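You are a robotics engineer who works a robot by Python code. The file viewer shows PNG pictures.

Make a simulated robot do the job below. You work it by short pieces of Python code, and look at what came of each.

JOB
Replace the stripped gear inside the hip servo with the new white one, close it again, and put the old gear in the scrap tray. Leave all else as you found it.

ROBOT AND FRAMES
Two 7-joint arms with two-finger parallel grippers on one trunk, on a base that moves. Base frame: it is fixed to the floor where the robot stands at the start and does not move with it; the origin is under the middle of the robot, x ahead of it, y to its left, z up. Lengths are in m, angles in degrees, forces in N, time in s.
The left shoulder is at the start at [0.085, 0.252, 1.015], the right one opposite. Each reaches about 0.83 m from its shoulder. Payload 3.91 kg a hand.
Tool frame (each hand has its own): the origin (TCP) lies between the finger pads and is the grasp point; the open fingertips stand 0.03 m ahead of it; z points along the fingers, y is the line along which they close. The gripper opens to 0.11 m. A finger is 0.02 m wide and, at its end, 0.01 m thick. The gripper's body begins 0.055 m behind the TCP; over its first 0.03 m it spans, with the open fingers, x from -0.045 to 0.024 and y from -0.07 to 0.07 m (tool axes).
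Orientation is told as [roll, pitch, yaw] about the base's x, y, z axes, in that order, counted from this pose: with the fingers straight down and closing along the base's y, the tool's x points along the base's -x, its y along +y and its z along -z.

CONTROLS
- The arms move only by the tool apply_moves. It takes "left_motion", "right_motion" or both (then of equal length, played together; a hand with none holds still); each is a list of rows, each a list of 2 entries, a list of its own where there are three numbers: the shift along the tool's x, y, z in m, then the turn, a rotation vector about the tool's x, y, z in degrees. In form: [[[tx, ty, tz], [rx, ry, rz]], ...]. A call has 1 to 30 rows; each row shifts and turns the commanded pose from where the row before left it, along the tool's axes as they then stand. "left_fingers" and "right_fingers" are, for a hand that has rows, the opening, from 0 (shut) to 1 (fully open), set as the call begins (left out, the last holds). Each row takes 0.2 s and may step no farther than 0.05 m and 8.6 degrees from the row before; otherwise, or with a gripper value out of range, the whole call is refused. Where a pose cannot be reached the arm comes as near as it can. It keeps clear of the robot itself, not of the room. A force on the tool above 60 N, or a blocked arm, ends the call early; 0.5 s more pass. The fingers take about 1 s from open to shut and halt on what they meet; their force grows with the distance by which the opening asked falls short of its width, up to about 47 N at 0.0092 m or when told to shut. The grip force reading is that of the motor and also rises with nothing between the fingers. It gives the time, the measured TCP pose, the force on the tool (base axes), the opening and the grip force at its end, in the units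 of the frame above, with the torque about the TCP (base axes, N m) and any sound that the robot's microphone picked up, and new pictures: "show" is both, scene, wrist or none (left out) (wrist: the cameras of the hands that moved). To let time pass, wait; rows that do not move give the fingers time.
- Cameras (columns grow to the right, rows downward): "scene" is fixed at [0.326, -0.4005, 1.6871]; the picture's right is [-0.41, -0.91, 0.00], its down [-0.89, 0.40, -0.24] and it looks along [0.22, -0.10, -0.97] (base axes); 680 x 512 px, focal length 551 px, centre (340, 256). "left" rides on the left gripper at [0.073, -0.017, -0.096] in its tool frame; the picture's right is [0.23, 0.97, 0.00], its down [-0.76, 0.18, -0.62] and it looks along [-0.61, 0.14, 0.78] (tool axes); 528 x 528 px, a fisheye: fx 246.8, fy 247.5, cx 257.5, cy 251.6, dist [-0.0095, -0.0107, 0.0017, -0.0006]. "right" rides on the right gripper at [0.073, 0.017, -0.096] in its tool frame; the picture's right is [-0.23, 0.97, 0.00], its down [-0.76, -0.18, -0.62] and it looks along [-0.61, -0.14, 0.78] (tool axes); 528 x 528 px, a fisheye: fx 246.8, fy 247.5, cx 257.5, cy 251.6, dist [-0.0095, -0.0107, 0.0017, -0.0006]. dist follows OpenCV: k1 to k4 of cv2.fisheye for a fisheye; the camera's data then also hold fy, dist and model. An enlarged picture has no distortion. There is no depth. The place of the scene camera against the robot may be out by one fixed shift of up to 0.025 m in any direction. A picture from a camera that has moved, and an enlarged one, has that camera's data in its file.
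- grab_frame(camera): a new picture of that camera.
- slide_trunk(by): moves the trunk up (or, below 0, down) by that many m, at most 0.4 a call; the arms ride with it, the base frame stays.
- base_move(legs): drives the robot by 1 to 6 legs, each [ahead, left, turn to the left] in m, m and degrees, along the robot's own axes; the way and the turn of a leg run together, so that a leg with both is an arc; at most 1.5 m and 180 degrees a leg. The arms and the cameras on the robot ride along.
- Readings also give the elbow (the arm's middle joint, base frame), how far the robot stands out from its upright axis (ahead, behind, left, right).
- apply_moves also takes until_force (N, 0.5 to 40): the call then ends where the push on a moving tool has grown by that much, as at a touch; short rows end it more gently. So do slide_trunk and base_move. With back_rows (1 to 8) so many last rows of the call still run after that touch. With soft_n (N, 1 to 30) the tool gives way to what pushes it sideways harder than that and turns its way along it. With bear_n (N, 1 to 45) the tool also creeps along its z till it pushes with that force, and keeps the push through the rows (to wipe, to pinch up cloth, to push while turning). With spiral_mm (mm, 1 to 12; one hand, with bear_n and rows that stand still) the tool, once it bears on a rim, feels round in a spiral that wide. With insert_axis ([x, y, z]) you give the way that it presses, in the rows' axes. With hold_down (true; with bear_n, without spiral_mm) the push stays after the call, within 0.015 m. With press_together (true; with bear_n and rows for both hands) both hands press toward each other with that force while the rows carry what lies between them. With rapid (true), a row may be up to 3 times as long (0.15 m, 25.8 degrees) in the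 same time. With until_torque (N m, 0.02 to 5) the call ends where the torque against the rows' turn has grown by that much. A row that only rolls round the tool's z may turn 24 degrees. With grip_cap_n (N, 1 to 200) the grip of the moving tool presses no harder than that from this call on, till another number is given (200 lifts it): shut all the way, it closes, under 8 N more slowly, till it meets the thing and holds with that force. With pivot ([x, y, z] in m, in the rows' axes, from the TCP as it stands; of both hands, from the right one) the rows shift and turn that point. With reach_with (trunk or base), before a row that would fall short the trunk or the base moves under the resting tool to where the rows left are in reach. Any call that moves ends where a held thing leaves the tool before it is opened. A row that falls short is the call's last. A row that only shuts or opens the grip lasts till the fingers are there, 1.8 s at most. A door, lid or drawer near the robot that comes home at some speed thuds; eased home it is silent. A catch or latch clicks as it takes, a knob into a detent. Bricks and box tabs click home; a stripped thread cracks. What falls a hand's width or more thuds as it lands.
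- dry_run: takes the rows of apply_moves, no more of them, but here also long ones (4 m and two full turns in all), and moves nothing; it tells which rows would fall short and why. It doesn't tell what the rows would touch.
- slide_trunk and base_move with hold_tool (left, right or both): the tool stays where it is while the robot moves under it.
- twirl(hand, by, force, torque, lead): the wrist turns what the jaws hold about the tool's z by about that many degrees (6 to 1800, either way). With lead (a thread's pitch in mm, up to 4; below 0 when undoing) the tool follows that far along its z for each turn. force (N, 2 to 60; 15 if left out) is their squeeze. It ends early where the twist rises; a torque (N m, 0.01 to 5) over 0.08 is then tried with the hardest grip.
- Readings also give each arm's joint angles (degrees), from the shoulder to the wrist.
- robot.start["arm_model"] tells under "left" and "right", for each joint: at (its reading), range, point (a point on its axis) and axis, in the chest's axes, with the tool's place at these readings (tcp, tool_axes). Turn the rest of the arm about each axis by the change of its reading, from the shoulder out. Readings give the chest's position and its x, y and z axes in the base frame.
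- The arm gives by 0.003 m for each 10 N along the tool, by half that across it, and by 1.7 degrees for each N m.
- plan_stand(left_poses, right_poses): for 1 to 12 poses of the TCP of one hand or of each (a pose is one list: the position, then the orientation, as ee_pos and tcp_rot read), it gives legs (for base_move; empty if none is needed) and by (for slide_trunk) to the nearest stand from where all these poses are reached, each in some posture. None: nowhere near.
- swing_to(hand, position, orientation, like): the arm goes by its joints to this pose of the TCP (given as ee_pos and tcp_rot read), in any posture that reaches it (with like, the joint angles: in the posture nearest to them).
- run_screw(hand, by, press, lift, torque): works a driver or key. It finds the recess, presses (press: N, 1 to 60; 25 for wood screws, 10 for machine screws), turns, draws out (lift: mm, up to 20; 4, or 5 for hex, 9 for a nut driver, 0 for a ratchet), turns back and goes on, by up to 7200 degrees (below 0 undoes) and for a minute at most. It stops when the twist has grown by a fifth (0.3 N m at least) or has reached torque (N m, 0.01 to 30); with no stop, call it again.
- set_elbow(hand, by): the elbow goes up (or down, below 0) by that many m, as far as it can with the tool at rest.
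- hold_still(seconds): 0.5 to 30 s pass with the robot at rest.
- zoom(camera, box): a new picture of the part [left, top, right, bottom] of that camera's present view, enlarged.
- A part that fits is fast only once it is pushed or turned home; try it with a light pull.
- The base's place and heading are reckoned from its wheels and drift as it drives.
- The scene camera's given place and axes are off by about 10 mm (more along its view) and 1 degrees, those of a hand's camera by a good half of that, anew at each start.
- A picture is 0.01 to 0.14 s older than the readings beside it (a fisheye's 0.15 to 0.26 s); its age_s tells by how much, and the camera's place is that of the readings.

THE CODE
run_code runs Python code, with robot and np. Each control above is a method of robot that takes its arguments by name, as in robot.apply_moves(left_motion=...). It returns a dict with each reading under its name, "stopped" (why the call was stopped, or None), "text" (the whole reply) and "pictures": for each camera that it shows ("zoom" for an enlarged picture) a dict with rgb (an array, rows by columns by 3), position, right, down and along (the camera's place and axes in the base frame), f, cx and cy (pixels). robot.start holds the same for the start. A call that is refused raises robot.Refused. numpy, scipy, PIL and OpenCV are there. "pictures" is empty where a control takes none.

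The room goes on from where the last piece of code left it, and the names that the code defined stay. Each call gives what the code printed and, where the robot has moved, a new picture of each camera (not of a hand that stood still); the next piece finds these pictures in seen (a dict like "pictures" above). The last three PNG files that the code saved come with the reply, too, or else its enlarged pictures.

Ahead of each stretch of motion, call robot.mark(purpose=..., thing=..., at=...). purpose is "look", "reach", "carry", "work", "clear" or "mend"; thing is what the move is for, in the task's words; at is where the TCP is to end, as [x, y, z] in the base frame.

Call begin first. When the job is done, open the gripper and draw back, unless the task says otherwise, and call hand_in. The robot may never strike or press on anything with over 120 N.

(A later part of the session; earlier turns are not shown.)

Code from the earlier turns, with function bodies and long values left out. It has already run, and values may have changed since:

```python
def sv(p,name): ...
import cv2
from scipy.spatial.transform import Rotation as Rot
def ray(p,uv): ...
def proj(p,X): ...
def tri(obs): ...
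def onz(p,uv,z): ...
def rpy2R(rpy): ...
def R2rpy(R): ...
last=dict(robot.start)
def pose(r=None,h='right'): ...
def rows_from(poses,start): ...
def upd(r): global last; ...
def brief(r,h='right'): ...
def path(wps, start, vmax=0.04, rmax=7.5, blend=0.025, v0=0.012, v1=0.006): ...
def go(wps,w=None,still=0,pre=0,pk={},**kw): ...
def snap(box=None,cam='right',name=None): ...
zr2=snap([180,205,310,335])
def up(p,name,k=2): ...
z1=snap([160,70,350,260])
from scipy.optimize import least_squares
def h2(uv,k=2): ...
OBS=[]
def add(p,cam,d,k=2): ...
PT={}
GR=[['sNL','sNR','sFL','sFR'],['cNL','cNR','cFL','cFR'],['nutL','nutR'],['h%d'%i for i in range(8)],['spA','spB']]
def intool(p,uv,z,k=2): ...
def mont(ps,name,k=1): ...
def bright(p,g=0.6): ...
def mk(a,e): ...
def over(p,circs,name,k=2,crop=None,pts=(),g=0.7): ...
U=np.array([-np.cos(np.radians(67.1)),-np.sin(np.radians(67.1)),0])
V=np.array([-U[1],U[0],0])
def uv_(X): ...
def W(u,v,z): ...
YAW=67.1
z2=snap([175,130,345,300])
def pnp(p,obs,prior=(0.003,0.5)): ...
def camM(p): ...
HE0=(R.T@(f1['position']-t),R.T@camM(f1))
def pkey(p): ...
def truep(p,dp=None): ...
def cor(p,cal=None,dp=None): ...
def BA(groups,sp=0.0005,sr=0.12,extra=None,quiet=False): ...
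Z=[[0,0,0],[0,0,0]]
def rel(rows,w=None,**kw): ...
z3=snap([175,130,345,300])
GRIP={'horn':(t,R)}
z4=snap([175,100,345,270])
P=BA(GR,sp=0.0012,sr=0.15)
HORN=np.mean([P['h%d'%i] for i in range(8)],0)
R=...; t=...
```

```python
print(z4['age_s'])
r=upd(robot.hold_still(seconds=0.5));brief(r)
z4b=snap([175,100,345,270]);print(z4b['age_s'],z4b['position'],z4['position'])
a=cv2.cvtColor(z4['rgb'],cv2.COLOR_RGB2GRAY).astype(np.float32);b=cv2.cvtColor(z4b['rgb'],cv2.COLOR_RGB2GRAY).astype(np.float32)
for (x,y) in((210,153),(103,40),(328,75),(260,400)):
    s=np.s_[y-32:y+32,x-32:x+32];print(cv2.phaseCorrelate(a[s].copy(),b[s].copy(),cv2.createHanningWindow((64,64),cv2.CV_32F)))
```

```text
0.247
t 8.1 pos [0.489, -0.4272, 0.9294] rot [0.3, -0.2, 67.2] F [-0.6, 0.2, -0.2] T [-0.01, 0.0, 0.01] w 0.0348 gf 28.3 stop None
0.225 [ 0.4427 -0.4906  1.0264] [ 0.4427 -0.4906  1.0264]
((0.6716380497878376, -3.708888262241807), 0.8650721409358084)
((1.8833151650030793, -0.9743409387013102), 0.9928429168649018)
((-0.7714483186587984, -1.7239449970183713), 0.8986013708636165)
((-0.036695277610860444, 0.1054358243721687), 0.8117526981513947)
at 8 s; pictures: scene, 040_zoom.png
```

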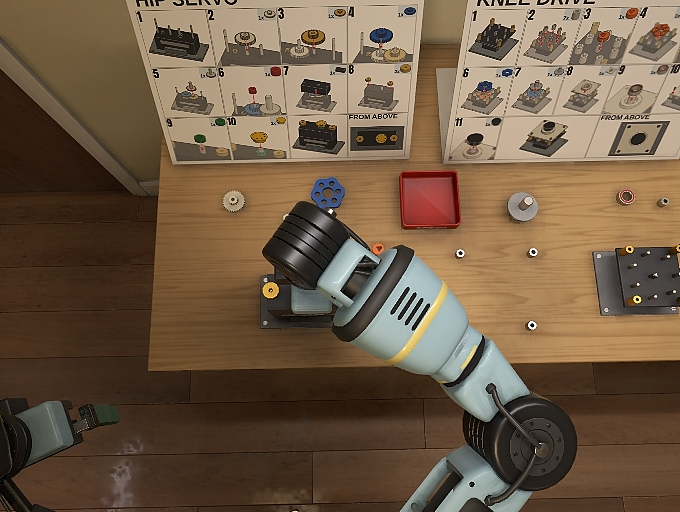

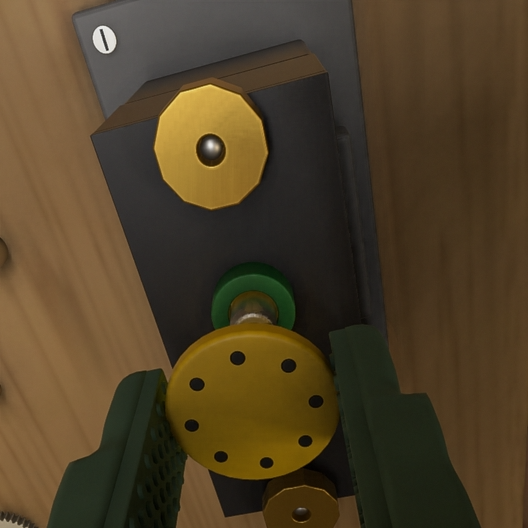

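```python
sh={'nutR':(0.67,-3.7),'sFR':(1.88,-0.97),'cNR':(-0.77,-1.72)}
OBS[:]=[o for o in OBS if o[0] is not z4]
t3,R3=truep(z3)
z3['tcp']=(t3,R3); CMD=(t3+R3@[0,0,-0.032],R3); z4b['tcp']=CMD
up(z4b,'a.png')
def pose(r=None,h='right'):
    if r is None and h=='right': return CMD
    r=r or last
    return np.array(r[h+'_ee_pos'],float),rpy2R(r[h+'_tcp_rot'])
def snap(box=None,cam='right',name=None):
    r=robot.zoom(camera=cam,box=[float(b) for b in box]) if box is not None else robot.grab_frame(camera=cam)
    p=dict(list(r['pictures'].values())[0]);p['tcp']=CMD;p['w']=last['right_grip_width'];p['cam']=cam
    if name: sv(p,name)
    return p
RES=[]
def run(rows,w=None,**kw):
    global CMD
    if w is not None: kw['right_fingers']=float(w/0.11)
    assert len(rows)<=30,len(rows)
    r=upd(robot.apply_moves(right_motion=rows,**kw))
    t,R=CMD
    for s,a in rows: t=t+R@np.array(s);R=R@Rot.from_rotvec(a,degrees=True).as_matrix()
    CMD=(t,R);brief(r);tr,Rr=pose(r)
    e=np.r_[(tr-t)*1000,Rot.from_matrix(Rr@R.T).as_rotvec(degrees=True)]
    if not r['stopped']: RES.append(e)
    print('   cmd uvz',uv_(t),R2rpy(R),'read-cmd',np.round(e,2));return r
def go(wps,w=None,still=0,pre=0,pk={},**kw):
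    return run([Z]*pre+rows_from(path(wps,CMD,**pk),CMD)+[Z]*still,w,**kw)
def rel(rows,w=None,**kw):
    return run([[[float(a) for a in r[0]],[float(a) for a in r[1]]] if np.ndim(r[0]) else [[float(a) for a in r],[0,0,0]] for r in rows],w,**kw)
O=(P['nutL']+P['nutR'])/2;O[2]=0
q=cor(zr2)
for uv in((232,99),(995,211)):
    o,d=ray(q,h2(uv));s=(-0.0425-(o-O)@V)/(d@V);print('plate bottom',uv_(o+s*d))
print(uv_(onz(cor(z1),h2((665,150)),0.7655)),uv_(onz(cor(z1),h2((270,272)),0.7655)))
for n in P: print(n,uv_(P[n]))
```

```text
plate bottom [ 0.0829 -0.0425  0.7523]
plate bottom [-0.087  -0.0425  0.7523]
[ 0.085  -0.0454  0.7655] [0.0854 0.0439 0.7655]
cFL [-0.0624  0.0284  0.8538]
cFR [0.0625 0.0278 0.8538]
cNL [-0.0624 -0.0278  0.8538]
cNR [ 0.0622 -0.0284  0.8538]
h0 [ 0.0272 -0.      0.8777]
h1 [ 0.0233 -0.0093  0.8777]
h2 [ 0.014  -0.0131  0.8777]
h3 [ 0.0048 -0.0092  0.8777]
h4 [0.001  0.0001 0.8777]
h5 [0.0049 0.0093 0.8777]
h6 [0.0141 0.0131 0.8777]
h7 [0.0234 0.0092 0.8777]
nutL [-0.0554  0.0003  0.8668]
nutR [ 0.0554 -0.0003  0.8669]
sFL [-0.0768  0.0366  0.766 ]
sFR [0.0767 0.036  0.766 ]
sNL [-0.0768 -0.0361  0.766 ]
sNR [ 0.0765 -0.0365  0.766 ]
spA [0.02   0.11   0.7732]
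spB [-0.0396  0.1437  0.7732]
at 8 s; pictures: a.png
```

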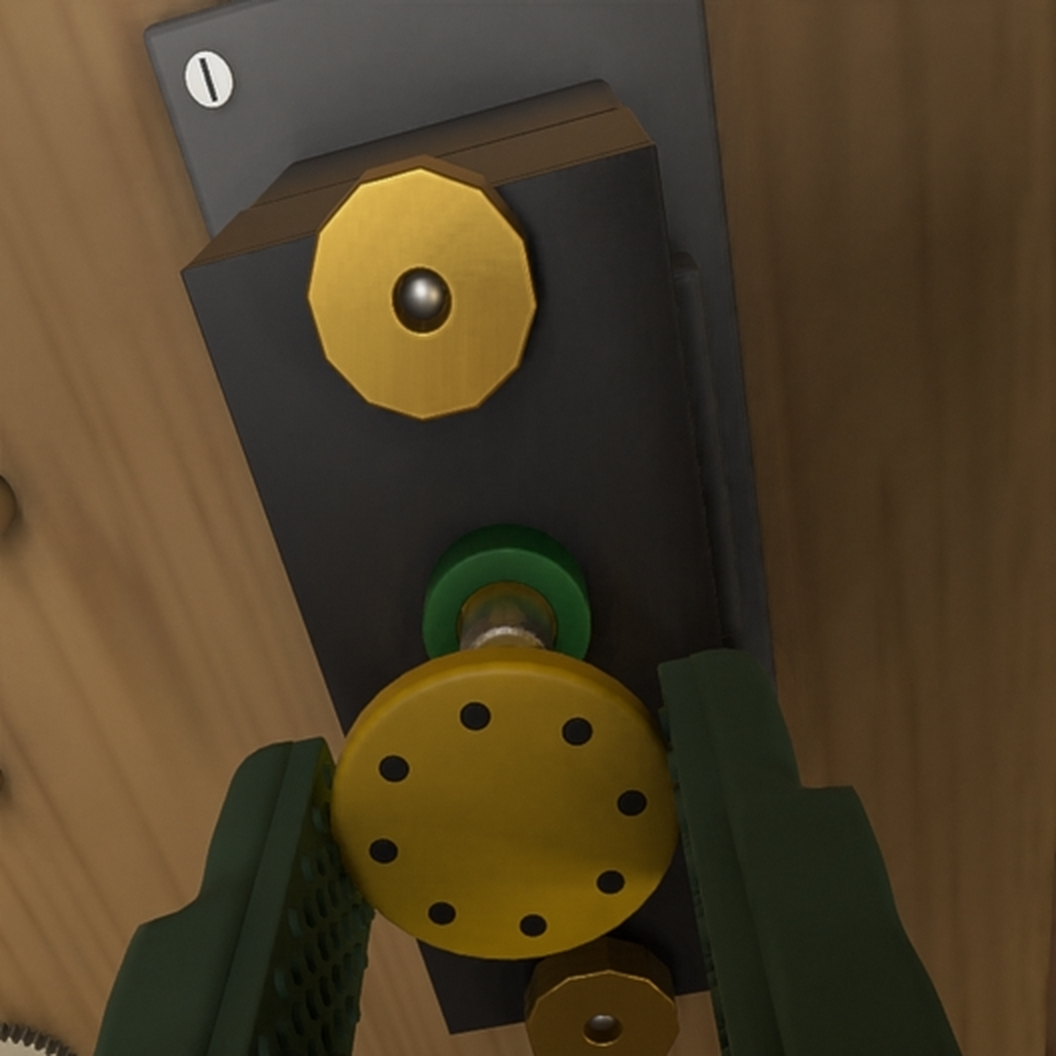

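```python
add(z4b,'right',dict(nutR=(422,300),nutL=(602,1029),cFR=(181,272),cNR=(656,145),cFL=(450,1034),sFR=(209,79)))
qq,x,e=pnp(z4b,[(P[n],uv) for pp,n,uv in OBS if pp is z4b],prior=(0.003,0.05));print('dead reckoning error',x[:3]*1000,np.degrees(x[3:]),e)
SPOT={'horn':(0.30,-0.005),'ring':(0.25,-0.068),'nutR':(0.20,-0.068),'nutL':(0.15,-0.068),'spacer':(0.175,0.055),'out':(0.25,-0.005),'blue':(0.197,-0.005),'brass':(0.143,-0.005),'cover':(-0.18,0.0)}
s=SPOT['horn']
robot.mark(purpose='carry',thing='yellow horn to the table',at=list(W(*s,0.79)))
r=go([(W(0.14,0,0.93),YAW),(W(*s,0.86),YAW),(W(*s,0.799),YAW)],pk=dict(blend=0.04,vmax=0.045))
r=rel([(0,0,0.002)]*7,until_force=2.5)
print(r['text'])
```

```text
dead reckoning error [-0.1302  0.0452  0.3545] [-0.0067  0.0023  0.008 ] 0.17049619467185215
t 10.7 pos [0.3696, -0.6896, 0.8009] rot [-0.1, 0.4, 66.8] F [-0.4, -0.5, 0.4] T [-0.01, -0.02, -0.01] w 0.0348 gf 27.3 stop None
   right joints allow a turn about the tool's z of: [250.0, -90.0]
   cmd uvz [ 0.3   -0.005  0.799] [ 0.   0.  67.1] read-cmd [-1.82  0.35  1.9  -0.41  0.06 -0.3 ]
t 12.5 pos [0.3697, -0.69, 0.7907] rot [-0.1, 0.4, 66.8] F [-0.2, -0.7, 0.3] T [0.01, 0.02, -0.02] w 0.0348 gf 27.6 stop stopped in row 7 (right hand): the force on the tool changed by as much as was asked; the commanded pose now lies on the row's line, as far along as the tool got
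   right joints allow a turn about the tool's z of: [250.0, -90.0] | stopped in row 7 (right hand): the force on the tool changed by as much as was asked; the commanded pose now lies on the row's line, as far along as the tool got
   cmd uvz [ 0.3   -0.005  0.785] [ 0.   0.  67.1] read-cmd [-1.72 -0.05  5.7  -0.41  0.06 -0.3 ]
time: 12.5
left_ee_pos: [0.4241, -0.0796, 1.0146]
left_tcp_rot: [0.0, 0.0, 0.0]
left_wrist_force: [-0.2, -0.7, 0.7]
left_ft_torque: [0.02, 0.01, 0.03]
left_grip_width: 0.11
left_grasp_force: 0.1
left_joint angles: [135.1, -3.7, -66.9, 85.1, -81.2, 112.9, -87.3]
left_elbow: [0.4062, 0.2024, 1.0828]
right_ee_pos: [0.3697, -0.69, 0.7907]
right_tcp_rot: [-0.1, 0.4, 66.8]
right_wrist_force: [-0.2, -0.7, 0.3]
right_ft_torque: [0.01, 0.02, -0.02]
right_grip_width: 0.0348
right_grasp_force: 27.6
right_joint angles: [118.2, 96.0, -89.5, 82.2, 91.1, -83.9, -80.7]
right_elbow: [0.0811, -0.5837, 1.014]
right joints allow a turn about the tool's z of: [250.0, -90.0]
trunk travel left (down, up): [-0.272, 0.242]
robot x, y, heading: [0.0006, 0.0024, 0.2]
stands out: [0.488, 0.319, 0.312, 0.776]
chest position: [0.0684, -0.0015, 1.0234]
chest axes: [[0.8185, 0.0, -0.5745], [0.0, 1.0, -0.0001], [0.5745, 0.0001, 0.8185]]
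stopped in row 7 (right hand): the force on the tool changed by as much as was asked; the commanded pose now lies on the row's line, as far along as the tool got
at 13 s; pictures: scene, right
```

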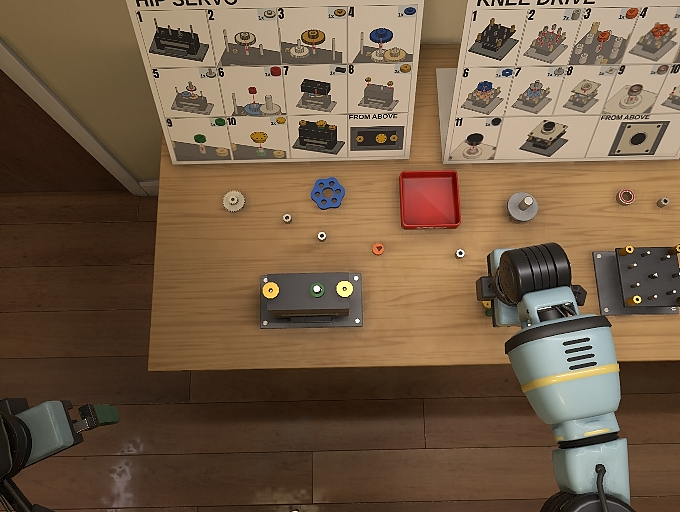

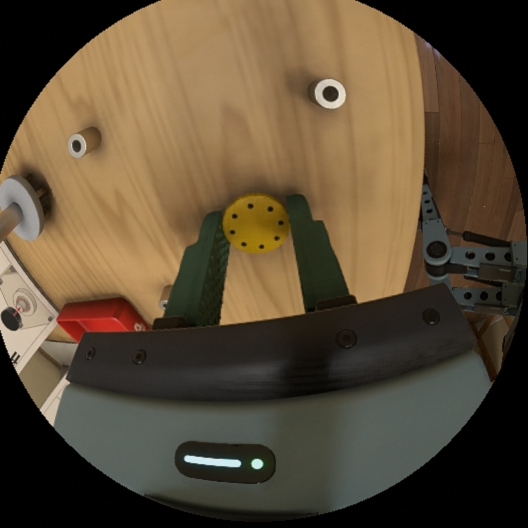

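```python
def setz(z):
    global CMD
    CMD=(np.r_[CMD[0][:2],z],CMD[1])
setz(0.7888);PUT={'horn':CMD}
zh=snap([205,170,310,275])
SH=W(0.0141,0,0)
zs4=snap([250,250,375,344],cam='scene',name='b.png')
over(z4b,[(SH,0.011,0.8538),(SH,0.011,0.8628),(SH,0.006,0.8628),(SH,0.006,0.874)],'a.png',k=5,crop=(950,1250,1600,1750))
robot.mark(purpose='clear',thing='yellow horn',at=list(W(*SPOT['horn'],0.83)))
r=rel([Z],w=0.046)
robot.mark(purpose='reach',thing='green ring on the output shaft',at=list(W(0.0141,0,0.8855)))
r=go([(W(*SPOT['horn'],0.86),YAW),(W(0.14,0,0.925),YAW),(W(0.0141,0,0.925),YAW),(W(0.0141,0,0.912),YAW)],pk=dict(blend=0.035,vmax=0.045,v1=0.008),still=1)
z5=snap([175,110,345,280]);over(z5,[(SH,0.011,0.8538),(SH,0.011,0.8628),(SH,0.006,0.874)],'c.png',pts=[P[n] for n in P if n[0]!='h'])
```

```text
t 13.1 pos [0.3697, -0.69, 0.7906] rot [0.0, 0.4, 66.8] F [0.0, -0.2, 0.3] T [0.0, 0.0, 0.02] w 0.0454 gf 0.1 stop None
   right joints allow a turn about the tool's z of: [250.0, -90.0]
   cmd uvz [ 0.3    -0.005   0.7888] [ 0.   0.  67.1] read-cmd [-1.72 -0.05  1.8  -0.37  0.16 -0.3 ]
t 15.7 pos [0.4855, -0.4276, 0.9121] rot [-0.2, 0.5, 66.8] F [-0.3, -0.8, -0.1] T [0.0, -0.03, 0.01] w 0.0454 gf 0.1 stop None
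   right joints allow a turn about the tool's z of: [200.0, -130.0]
   cmd uvz [ 0.0141 -0.      0.912 ] [ 0.   0.  67.1] read-cmd [-1.77  0.93  0.1  -0.54  0.01 -0.3 ]
at 16 s; pictures: scene, right, b.png, a.png, c.png
```

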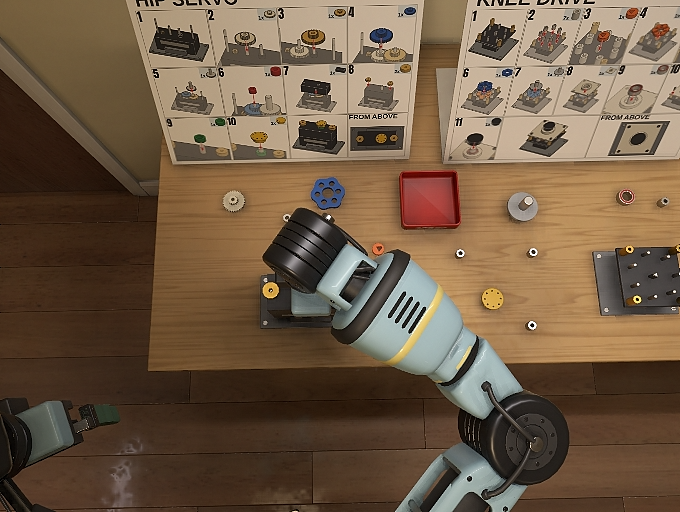

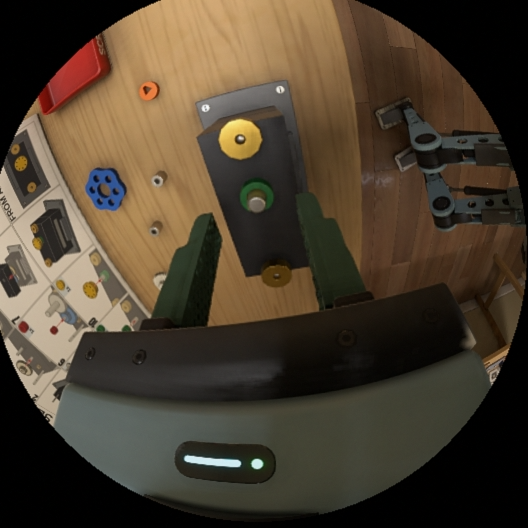

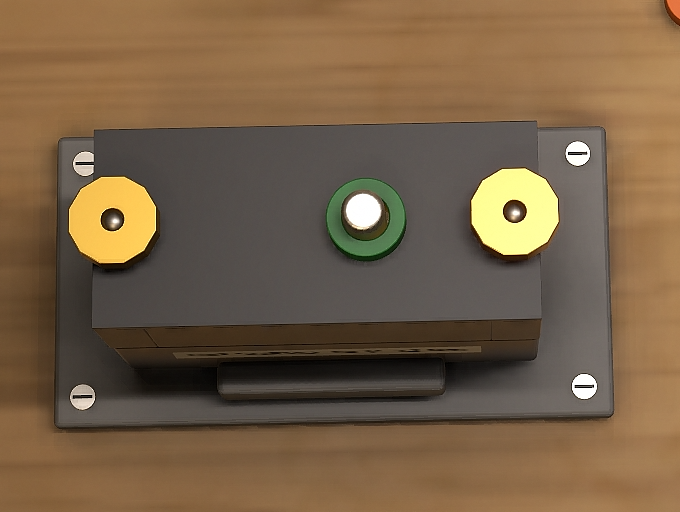

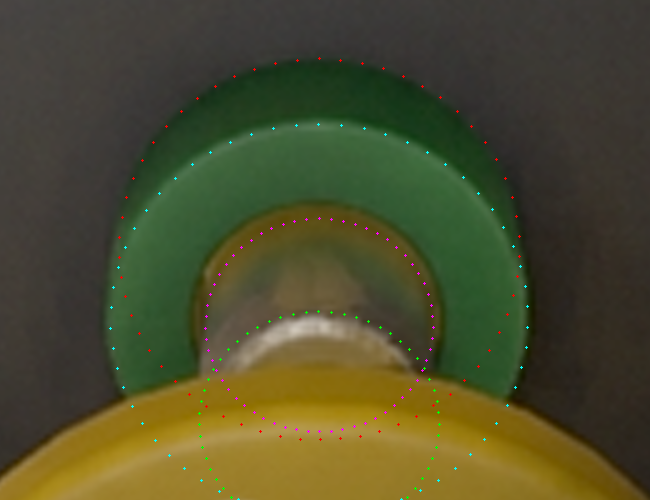

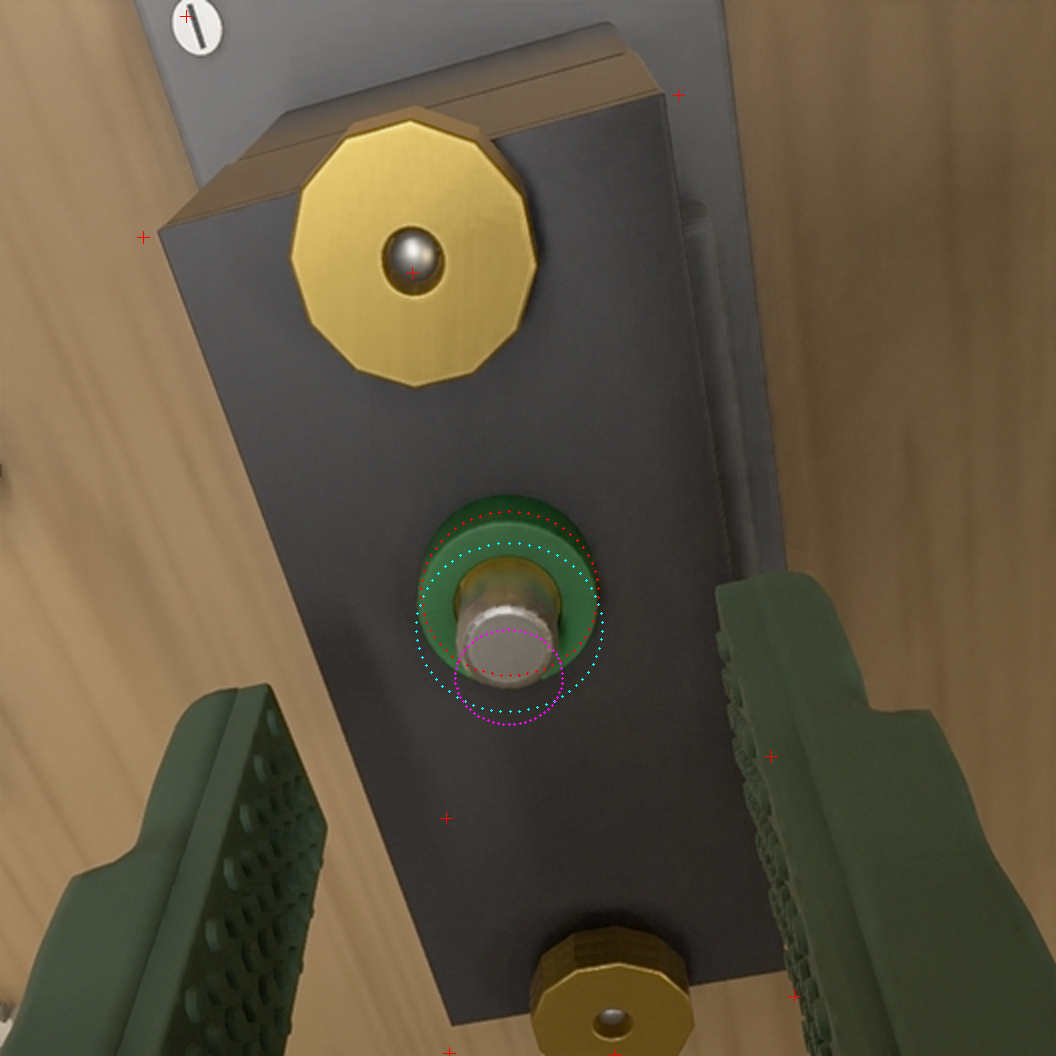

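```python
def settle(s=0.5):
    r=upd(robot.hold_still(seconds=s));print('F',r['right_wrist_force'],'T',r['right_ft_torque'],r['right_ee_pos'],'w',r['right_grip_width']);return r
settle()
z5=snap([175,90,365,280]);over(z5,[(SH,0.011,0.8538),(SH,0.011,0.8628),(SH,0.006,0.874)],'c.png',pts=[P[n] for n in P if n[0]!='h'])
```

```text
F [-0.3, 0.1, -0.3] T [0.02, -0.01, 0.01] [0.4855, -0.4277, 0.9122] w 0.0454
at 16 s; pictures: scene, c.png
```

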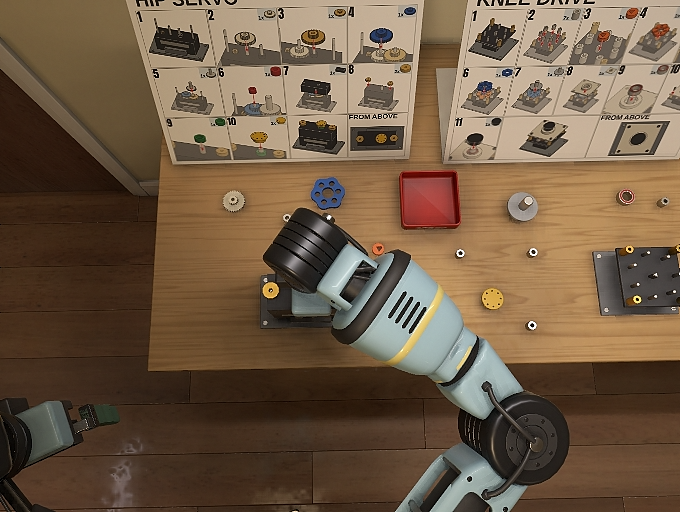

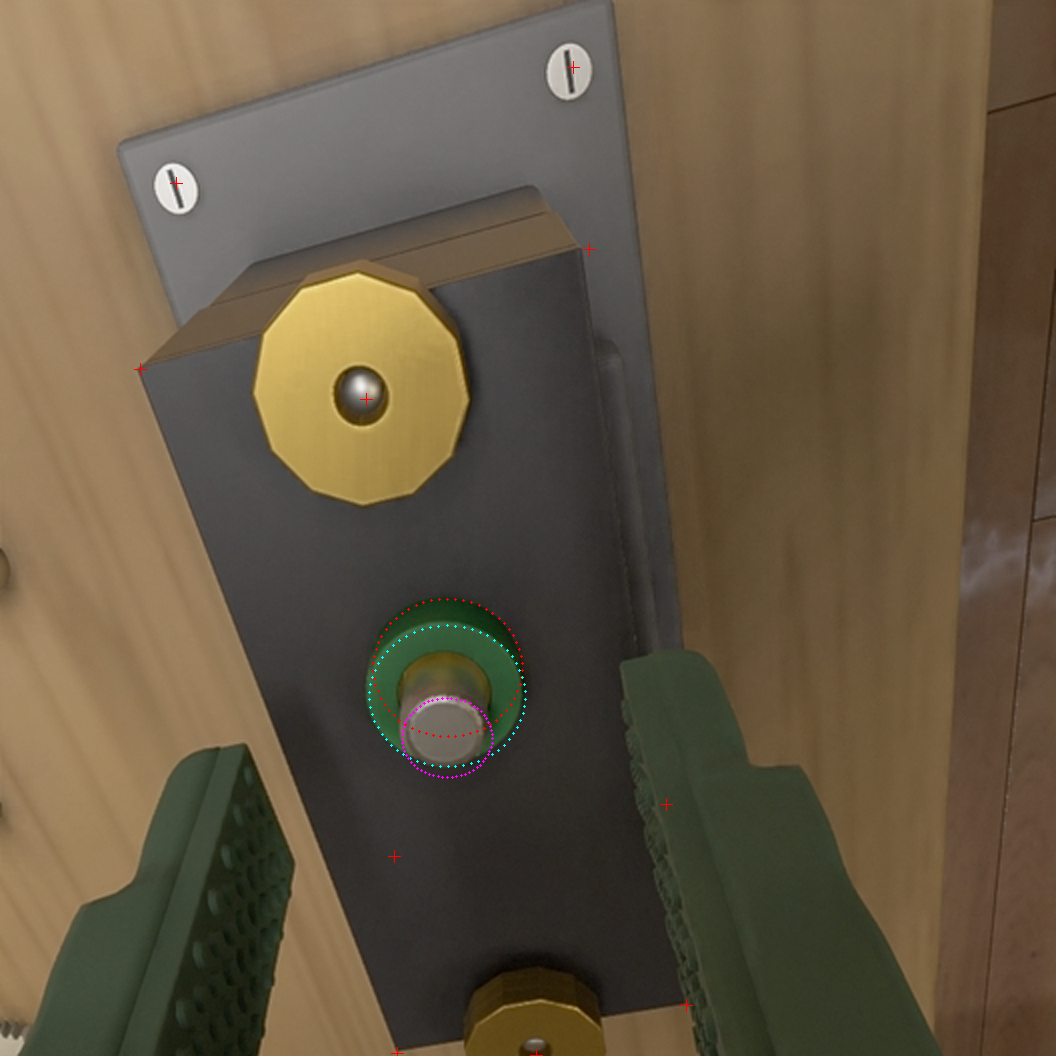

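```python
def screws(p,names=('sFR','sNR','sNL','sFL'),rad=22):
    q=cor(p);g=p['rgb'].astype(float).min(2);out={}
    for n in names:
        c=proj(q,PT[n]);x,y=int(c[0]),int(c[1]);rr=int(max(8,np.linalg.norm(proj(q,PT[n]+0.0065*V)-c),np.linalg.norm(proj(q,PT[n]+0.0065*U)-c)))
        if x-rr<0 or y-rr<0 or x+rr>=g.shape[1] or y+rr>=g.shape[0]: continue
        s=g[y-rr:y+rr+1,x-rr:x+rr+1];lo,hi=np.percentile(s,30),np.percentile(s,97)
        if hi-lo<40: continue
        m=(s>(lo+hi)/2).astype(np.uint8);pts=np.argwhere(m)[:,::-1].astype(np.float32)
        if len(pts)<12: continue
        hull=cv2.convexHull(pts);M=cv2.moments(hull)
        if pts.min()==0 or pts.max()==2*rr: continue
        out[n]=np.array([M['m10']/M['m00']+x-rr+.5,M['m01']/M['m00']+y-rr+.5])
    return out
def locate(p,man={},k=2,sr=0.08,auto=True,apply=False):
    global CMD
    ob={n:np.array(h2(uv,k)) for n,uv in man.items()}
    if auto: ob.update(screws(p,('sFR','sNR')))
    t0,R0_=p['tcp']
    def mkp(x):
        q=dict(p);q['tcp']=(t0+x[:3],Rot.from_rotvec(x[3:]).as_matrix()@R0_);return q
    def res(x):
        q=cor(mkp(x),dp={});return np.r_[np.concatenate([(proj(q,PT[n])-uv)/0.5 for n,uv in ob.items()]),x[:3]/0.003,x[3:]/np.radians(sr)]
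    s=least_squares(res,np.zeros(6),x_scale=0.001);x=s.x
    print('locate',list(ob),'d uvz mm',np.round([x[:3]@U*1000,x[:3]@V*1000,x[2]*1000],2),'deg',np.round(np.degrees(x[3:]),2),'rms px',round(np.sqrt(np.mean(s.fun[:-6]**2))*0.5,2))
    tc=mkp(x)['tcp']
    if apply: p['tcp']=tc;CMD=tc
    return tc
locate(z5,dict(nutR=(361,396),cFR=(138,371),cNR=(582,248),cFL=(397,1050)),sr=0.15,apply=True)
add(z5,'right',dict(nutR=(361,396),cFR=(138,371),cNR=(582,248),cFL=(397,1050),sFR=(176,188),sNR=(569,72)))
print(screws(z5),h2((176,188)),h2((569,72)))
over(z5,[(SH,0.011,0.8538),(SH,0.011,0.8628),(SH,0.006,0.874)],'c.png',k=5,crop=(850,1450,1400,2000))
```

```text
locate ['nutR', 'cFR', 'cNR', 'cFL', 'sFR', 'sNR'] d uvz mm [-0.16 -0.5   1.29] deg [-0.23  0.07 -0.27] rms px 0.37
{'sFR': array([87.9212, 94.3273]), 'sNR': array([284.5739,  35.8366])} (88.25, 94.25) (284.75, 36.25)
at 16 s; pictures: c.png
```

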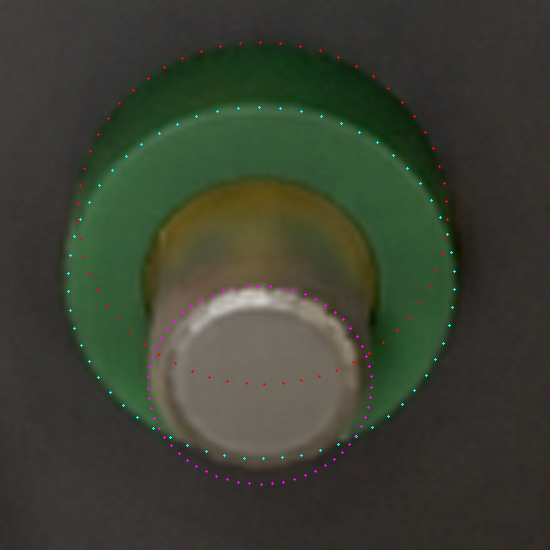

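```python
robot.mark(purpose='reach',thing='green ring on the output shaft',at=list(W(0.0141,0,0.8855)))
r=go([(W(0.0141,0,0.8855),YAW)],w=0.032)
r=rel([Z,Z,Z],w=0,grip_cap_n=20)
z6=snap([175,90,365,280],name='a.png');GRIP['ring']=locate(z6)
over(z6,[(SH,0.011,0.8538),(SH,0.011,0.8628),(SH,0.0058,0.873)],'a.png',pts=[P[n] for n in P if n[0]!='h'])
```

```text
t 17.0 pos [0.4867, -0.428, 0.8859] rot [0.0, 0.0, 67.4] F [-0.1, -0.2, 1.3] T [-0.06, 0.04, 0.01] w 0.0325 gf 0.0 stop None
   right joints allow a turn about the tool's z of: [200.0, -130.0]
   cmd uvz [ 0.0141 -0.      0.8855] [ 0.   0.  67.1] read-cmd [-0.57  0.53  0.4  -0.   -0.    0.3 ]
t 18.4 pos [0.4866, -0.4277, 0.8859] rot [-0.1, 0.0, 67.4] F [-0.5, -0.6, 2.7] T [0.02, 0.04, 0.0] w 0.0211 gf 16.1 stop None
   right joints allow a turn about the tool's z of: [200.0, -130.0]
   cmd uvz [ 0.0141 -0.      0.8855] [ 0.   0.  67.1] read-cmd [-0.67  0.83  0.4  -0.04 -0.09  0.3 ]
locate ['sFR', 'sNR'] d uvz mm [ 0.16 -0.07  0.05] deg [-0.   -0.    0.06] rms px 0.36
at 18 s; pictures: scene, right, a.png
```

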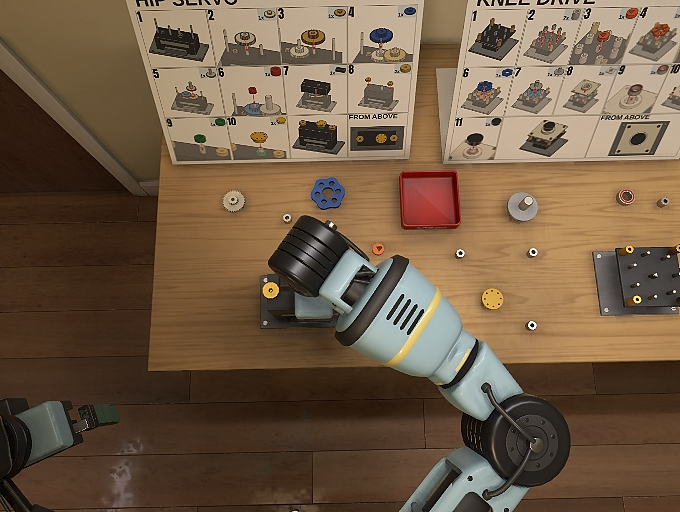

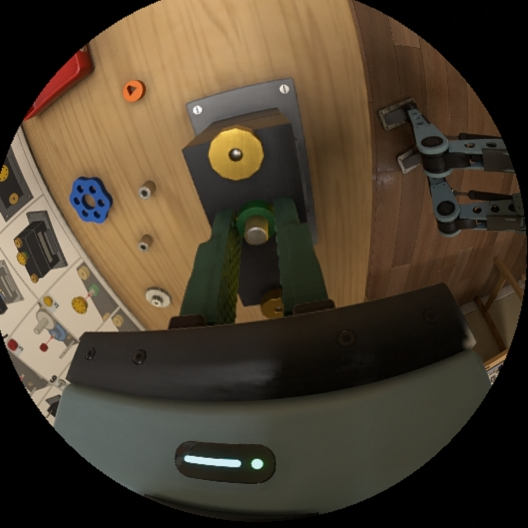

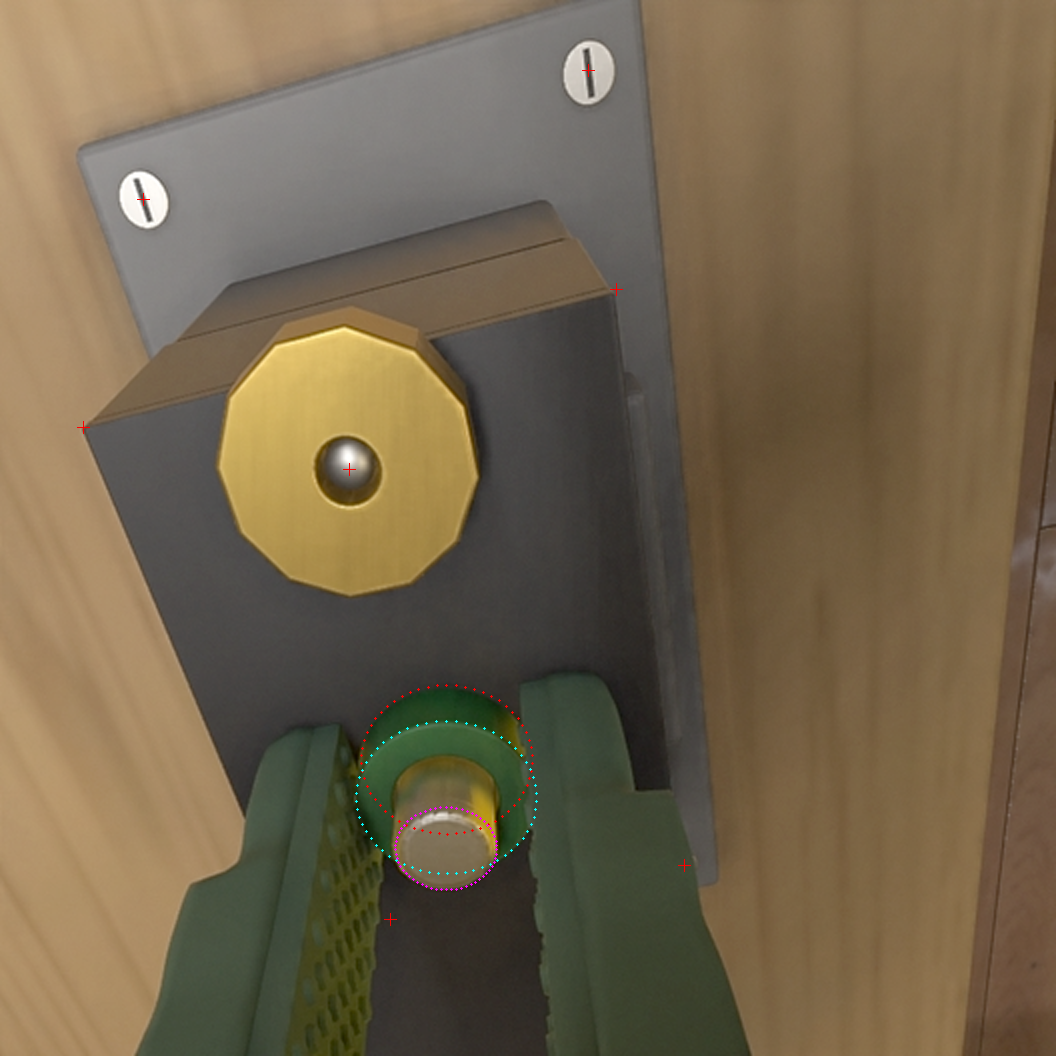

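```python
s=SPOT['ring']
robot.mark(purpose='carry',thing='green ring to the table',at=list(W(*s,0.789)))
r=rel([(0,0,-0.002),(0,0,-0.004),(0,0,-0.006),(0,0,-0.007),(0,0,-0.008)])
z7=snap([175,90,365,280],name='a.png')
print(r['right_grip_width'])
```

```text
t 19.9 pos [0.4857, -0.4295, 0.913] rot [-0.1, 0.0, 67.3] F [-0.4, -0.4, -0.2] T [-0.01, -0.01, -0.01] w 0.0211 gf 16.7 stop None
   right joints allow a turn about the tool's z of: [200.0, -130.0]
   cmd uvz [ 0.0141 -0.      0.9125] [ 0.   0.  67.1] read-cmd [-1.57 -0.97  0.5  -0.04 -0.09  0.2 ]
0.0211
at 20 s; pictures: scene, right, a.png
```

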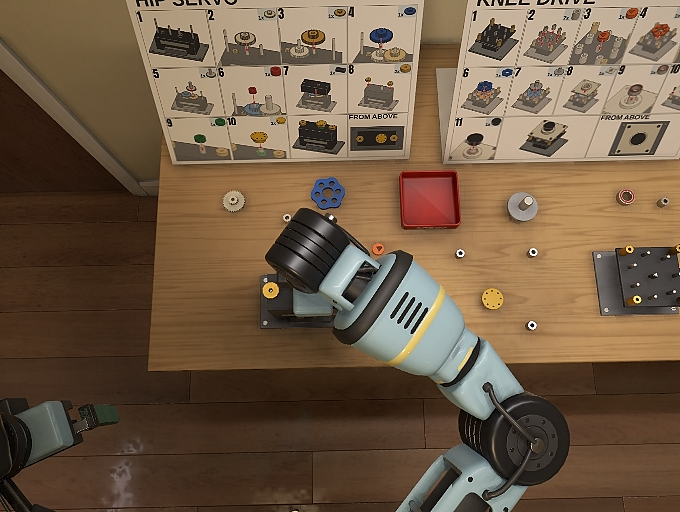

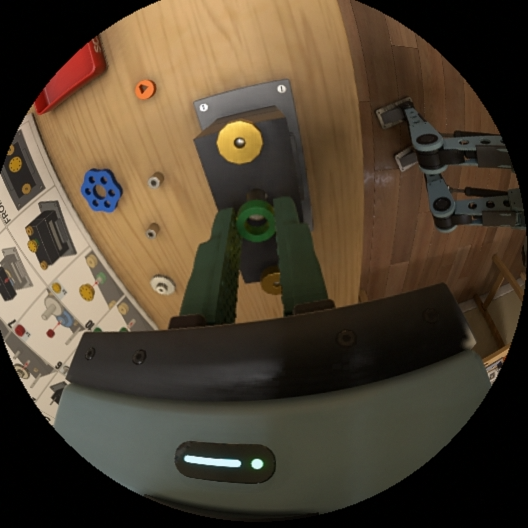

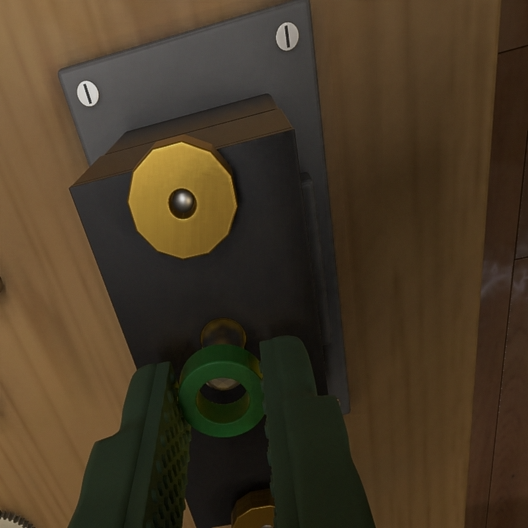

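```python
s=SPOT['ring']
r=go([(W(0.13,-0.03,0.918),YAW),(W(*s,0.85),YAW),(W(*s,0.789),YAW)],pk=dict(blend=0.04,vmax=0.045,v1=0.002),still=2)
PUT['ring']=CMD
zring=snap([205,170,310,275],name='a.png')
for nm,p,vs in(('R',z5,[(357,272),(414,285),(460,333),(469,400),(453,459),(412,494),(362,505),(309,490),(269,450),(254,388),(267,329),(301,285)]),):
    pts=np.array([uv_(onz(cor(p),h2(v),0.8668)) for v in vs])[:,:2];c=pts.mean(0);print(c,np.linalg.norm(pts-c,axis=1).mean(),np.degrees(np.arctan2(*(pts-c).T[::-1]))%30)
zl2=snap([0,150,80,230],cam='left',name='b.png')
```

```text
t 22.5 pos [0.3321, -0.6203, 0.7903] rot [0.0, 0.0, 67.4] F [-0.5, -0.1, 1.9] T [0.03, 0.05, -0.01] w 0.0211 gf 16.9 stop None
   right joints allow a turn about the tool's z of: [240.0, -100.0]
   cmd uvz [ 0.25  -0.068  0.789] [ 0.   0.  67.1] read-cmd [-0.74 -0.92  1.3  -0.   -0.    0.3 ]
[ 0.0557 -0.0003] 0.012652141466573905 [15.3722 16.4083 15.5347 13.8089 12.776  13.3499 14.2093 13.86   14.8843 13.151  12.6751 14.752 ]
at 23 s; pictures: scene, right, a.png, b.png
```

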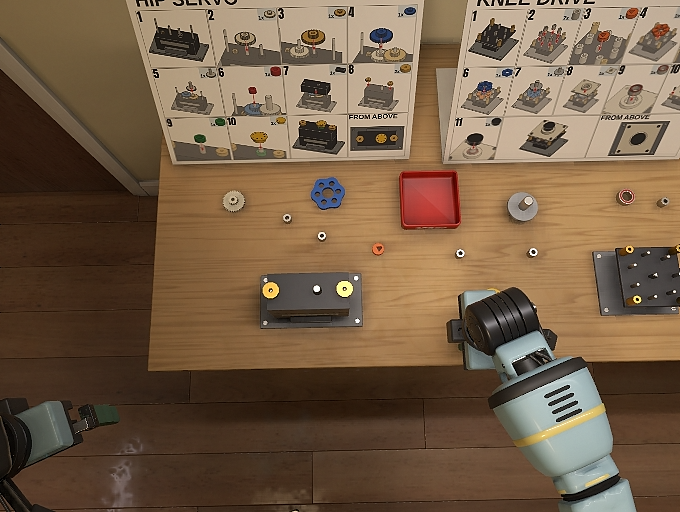

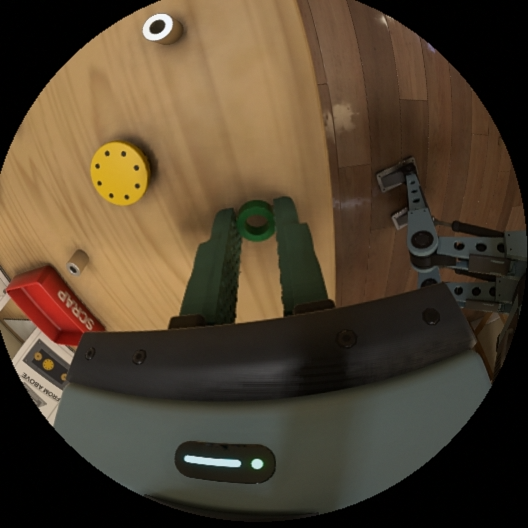

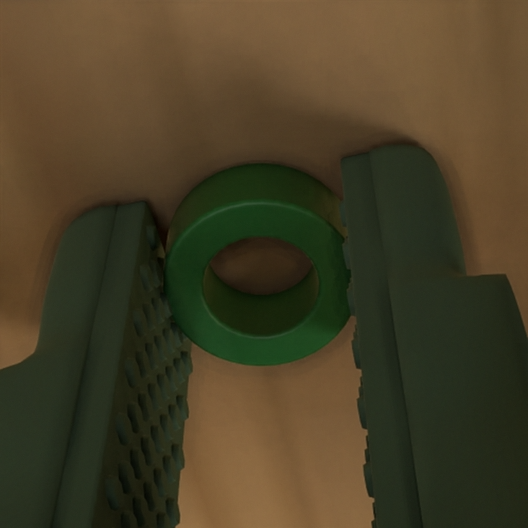

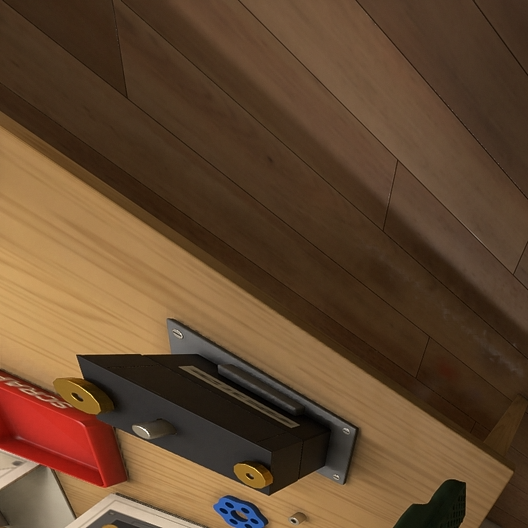

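```python
robot.mark(purpose='clear',thing='green ring',at=list(W(*SPOT['ring'],0.83)))
r=rel([Z],w=0.035)
NR=uv_(P['nutR']);NL=uv_(P['nutL'])
robot.mark(purpose='reach',thing='right thumb nut',at=list(W(NR[0],NR[1],0.8878)))
r=go([(W(*SPOT['ring'],0.86),YAW),(W(0.13,-0.02,0.918),YAW),(W(NR[0],NR[1],0.918),YAW),(W(NR[0],NR[1],0.902),YAW)],pk=dict(blend=0.035,vmax=0.045,v1=0.005),still=3)
z8=snap([175,110,365,300]);tc=locate(z8)
over(z8,[(P['nutR'],0.0127,0.8668),(SH,0.0058,0.873)],'a.png',pts=[P[n] for n in P if n[0]!='h'])
```

```text
t 23.1 pos [0.333, -0.6185, 0.791] rot [0.0, 0.0, 67.4] F [1.6, -1.6, 3.6] T [0.0, 0.06, 0.02] w 0.0347 gf 0.1 stop None
   right joints allow a turn about the tool's z of: [240.0, -100.0]
   cmd uvz [ 0.25  -0.068  0.789] [ 0.   0.  67.1] read-cmd [ 0.16  0.88  2.   -0.   -0.    0.3 ]
t 25.8 pos [0.4713, -0.4663, 0.9008] rot [0.1, -0.1, 67.4] F [-0.1, 0.2, -0.3] T [0.0, 0.0, 0.01] w 0.0348 gf 0.0 stop None
   right joints allow a turn about the tool's z of: [210.0, -130.0]
   cmd uvz [ 0.0554 -0.0003  0.902 ] [ 0.   0.  67.1] read-cmd [ 0.35  0.22 -1.2   0.13  0.05  0.3 ]
locate ['sFR'] d uvz mm [0.17 0.19 0.01] deg [-0. -0. -0.] rms px 0.0
at 26 s; pictures: scene, right, a.png
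```

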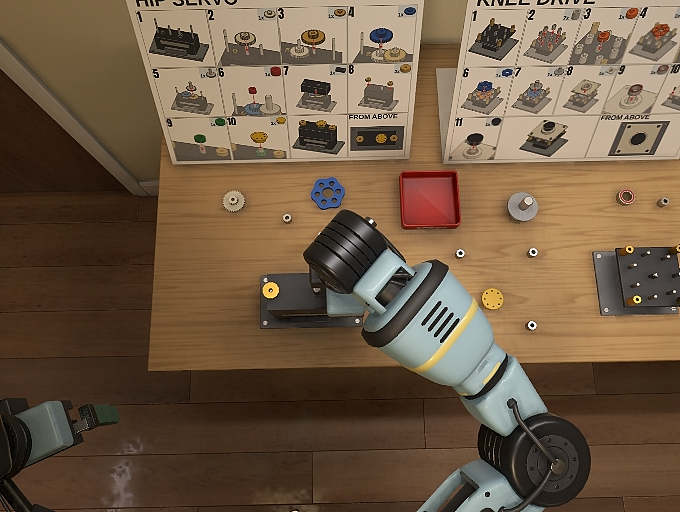

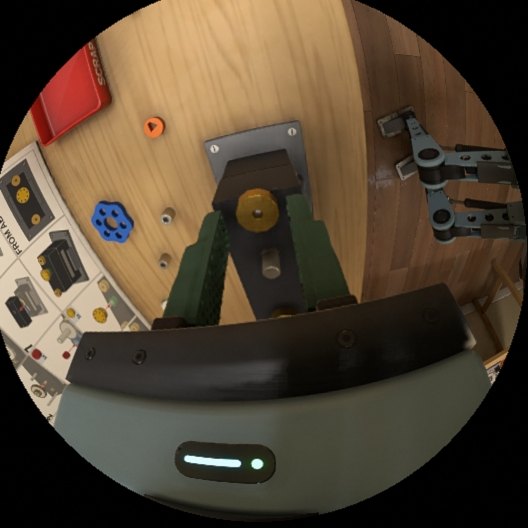

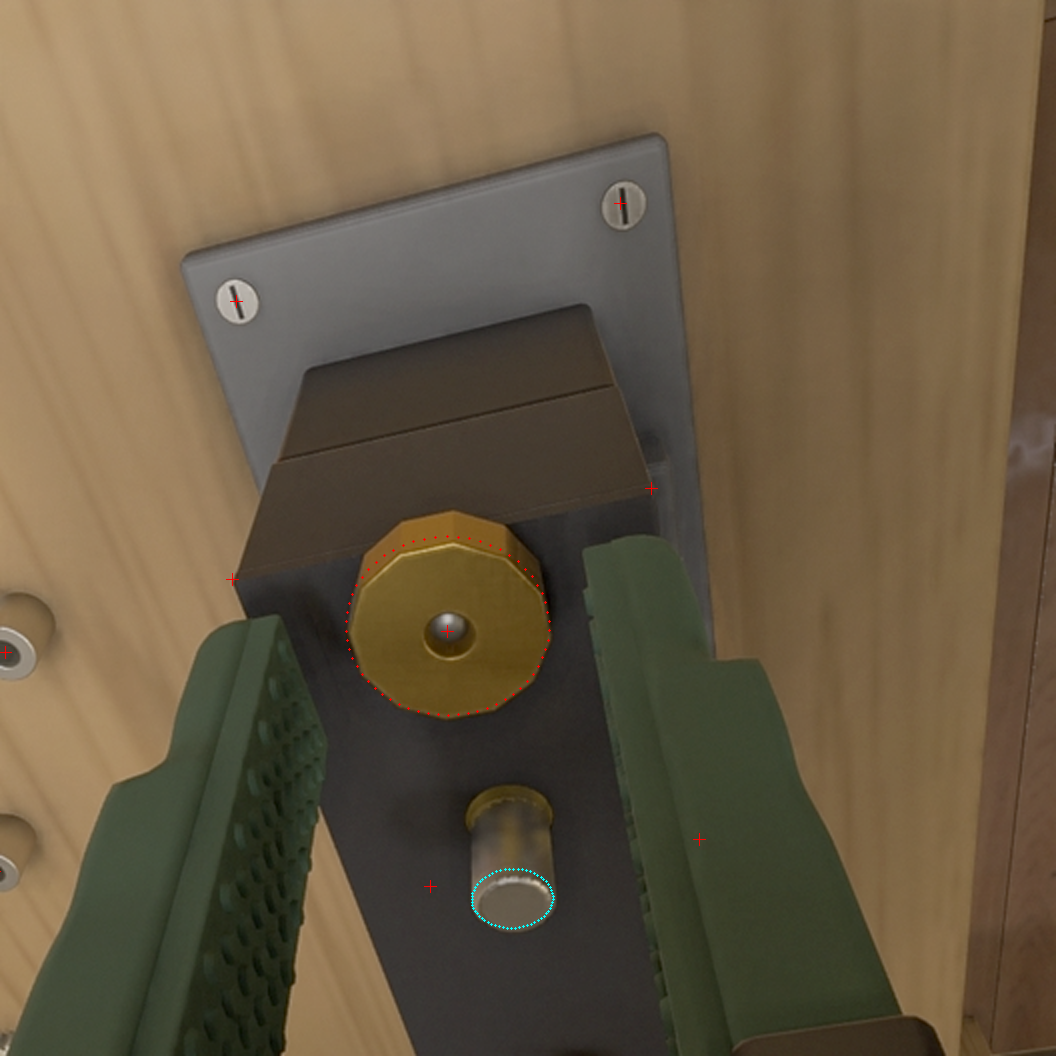

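```python
add(z8,'right',dict(nutR=(450,635),cFR=(234,581),cNR=(653,489),sFR=(237,301),sNR=(624,205)))
P=BA(GR,sp=0.0008,sr=0.15)
print({n:uv_(P[n]) for n in('nutR','nutL','cNR','cFR','sFR')})
CMD=truep(z8);NR=uv_(P['nutR']);NL=uv_(P['nutL'])
r=go([(W(NR[0],NR[1],0.8892),YAW)],w=0.032)
robot.mark(purpose='work',thing='right thumb nut: unscrew it',at=list(W(NR[0],NR[1],0.895)))
r=upd(robot.twirl(hand='right',by=-720,force=20,torque=0.6,lead=-1.0));brief(r);print(r['text'])
```

```text
rms 0.5464584641554483 max 5.053942797555123 a,e [0.0097 0.0006] right [ 2.1428 -1.1048  7.2908] [-0.2464 -0.3183  0.1533] sd [0.4014 0.3248 0.8182]
[ 0.3106 -0.3593  1.0128] [-1.0459 -0.1049 -0.4308] [-0.0055 -0.0128  0.018 ]
[ 0.4709 -0.4665  0.902 ] [ 0.1313 -0.2349 -0.4453] [ 0.0191 -0.0604  0.0111]
[ 0.4842 -0.4285  0.9591] [ 0.1856 -0.07   -0.1356] [ 0.0937  0.0597 -0.086 ]
[ 0.4869 -0.4282  0.9133] [-0.0342  0.0447  0.0196] [-0.0654 -0.0079 -0.0217]
[ 0.4873 -0.4282  0.8975] [-0.0646 -0.0039 -0.0669] [-0.0211 -0.0422  0.0382]
[ 0.4874 -0.4283  0.9295] [-0.1779  0.0344  0.2534] [-0.0226  0.0159  0.0494]
[ 0.4878 -0.4306  0.8968] [0.5375 0.505  1.6565] [-0.0114  0.011  -0.0286]
{'nutR': array([ 0.0555, -0.0003,  0.8671]), 'nutL': array([-0.0551,  0.0002,  0.867 ]), 'cNR': array([ 0.0623, -0.0284,  0.8539]), 'cFR': array([0.0625, 0.0277, 0.854 ]), 'sFR': array([0.0768, 0.0358, 0.7664])}
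t 26.7 pos [0.47, -0.4661, 0.8899] rot [0.0, -0.1, 67.3] F [0.4, 0.4, 1.3] T [0.0, -0.04, 0.02] w 0.0318 gf 0.0 stop None
   right joints allow a turn about the tool's z of: [210.0, -130.0]
   cmd uvz [ 0.0555 -0.0003  0.8892] [ 0.   0.  67.1] read-cmd [-0.85  0.48  0.7   0.09 -0.04  0.2 ]
t 83.5 pos [0.4703, -0.4677, 0.8915] rot [-0.1, 0.8, 66.0] F [0.8, 1.3, -0.1] T [0.02, -0.02, 0.01] w 0.0371 gf 0.0 stop None
   fingers rolled: -720.0 | strokes: 6
time: 83.5
left_ee_pos: [0.4242, -0.0797, 1.0146]
left_tcp_rot: [0.0, 0.0, 0.0]
left_wrist_force: [0.4, 0.3, 0.7]
left_mean force: [0.06, -0.1, 0.13]
left_ft_torque: [0.01, 0.01, 0.0]
left_grip_width: 0.11
left_grasp_force: 0.0
left_joint angles: [134.7, -3.6, -67.1, 85.3, -81.3, 112.7, -87.3]
left_elbow: [0.4095, 0.2045, 1.0829]
right_ee_pos: [0.4703, -0.4677, 0.8915]
right_tcp_rot: [-0.1, 0.8, 66.0]
right_wrist_force: [0.8, 1.3, -0.1]
right_mean force: [0.18, -0.13, -0.17]
right_ft_torque: [0.02, -0.02, 0.01]
right_grip_width: 0.0371
right_grasp_force: 0.0
right_joint angles: [88.0, 69.7, -32.0, 103.1, 82.0, -115.2, -40.8]
right_elbow: [0.2056, -0.5575, 0.9575]
trunk travel left (down, up): [-0.276, 0.239]
robot x, y, heading: [0.0006, 0.0024, 0.2]
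stands out: [0.531, 0.319, 0.312, 0.632]
chest position: [0.0689, -0.0007, 1.027]
chest axes: [[0.82, 0.0, -0.5724], [0.0, 1.0, 0.0], [0.5724, 0.0, 0.82]]
fingers rolled: -720.0
strokes: 6
at 84 s; pictures: scene, right
```

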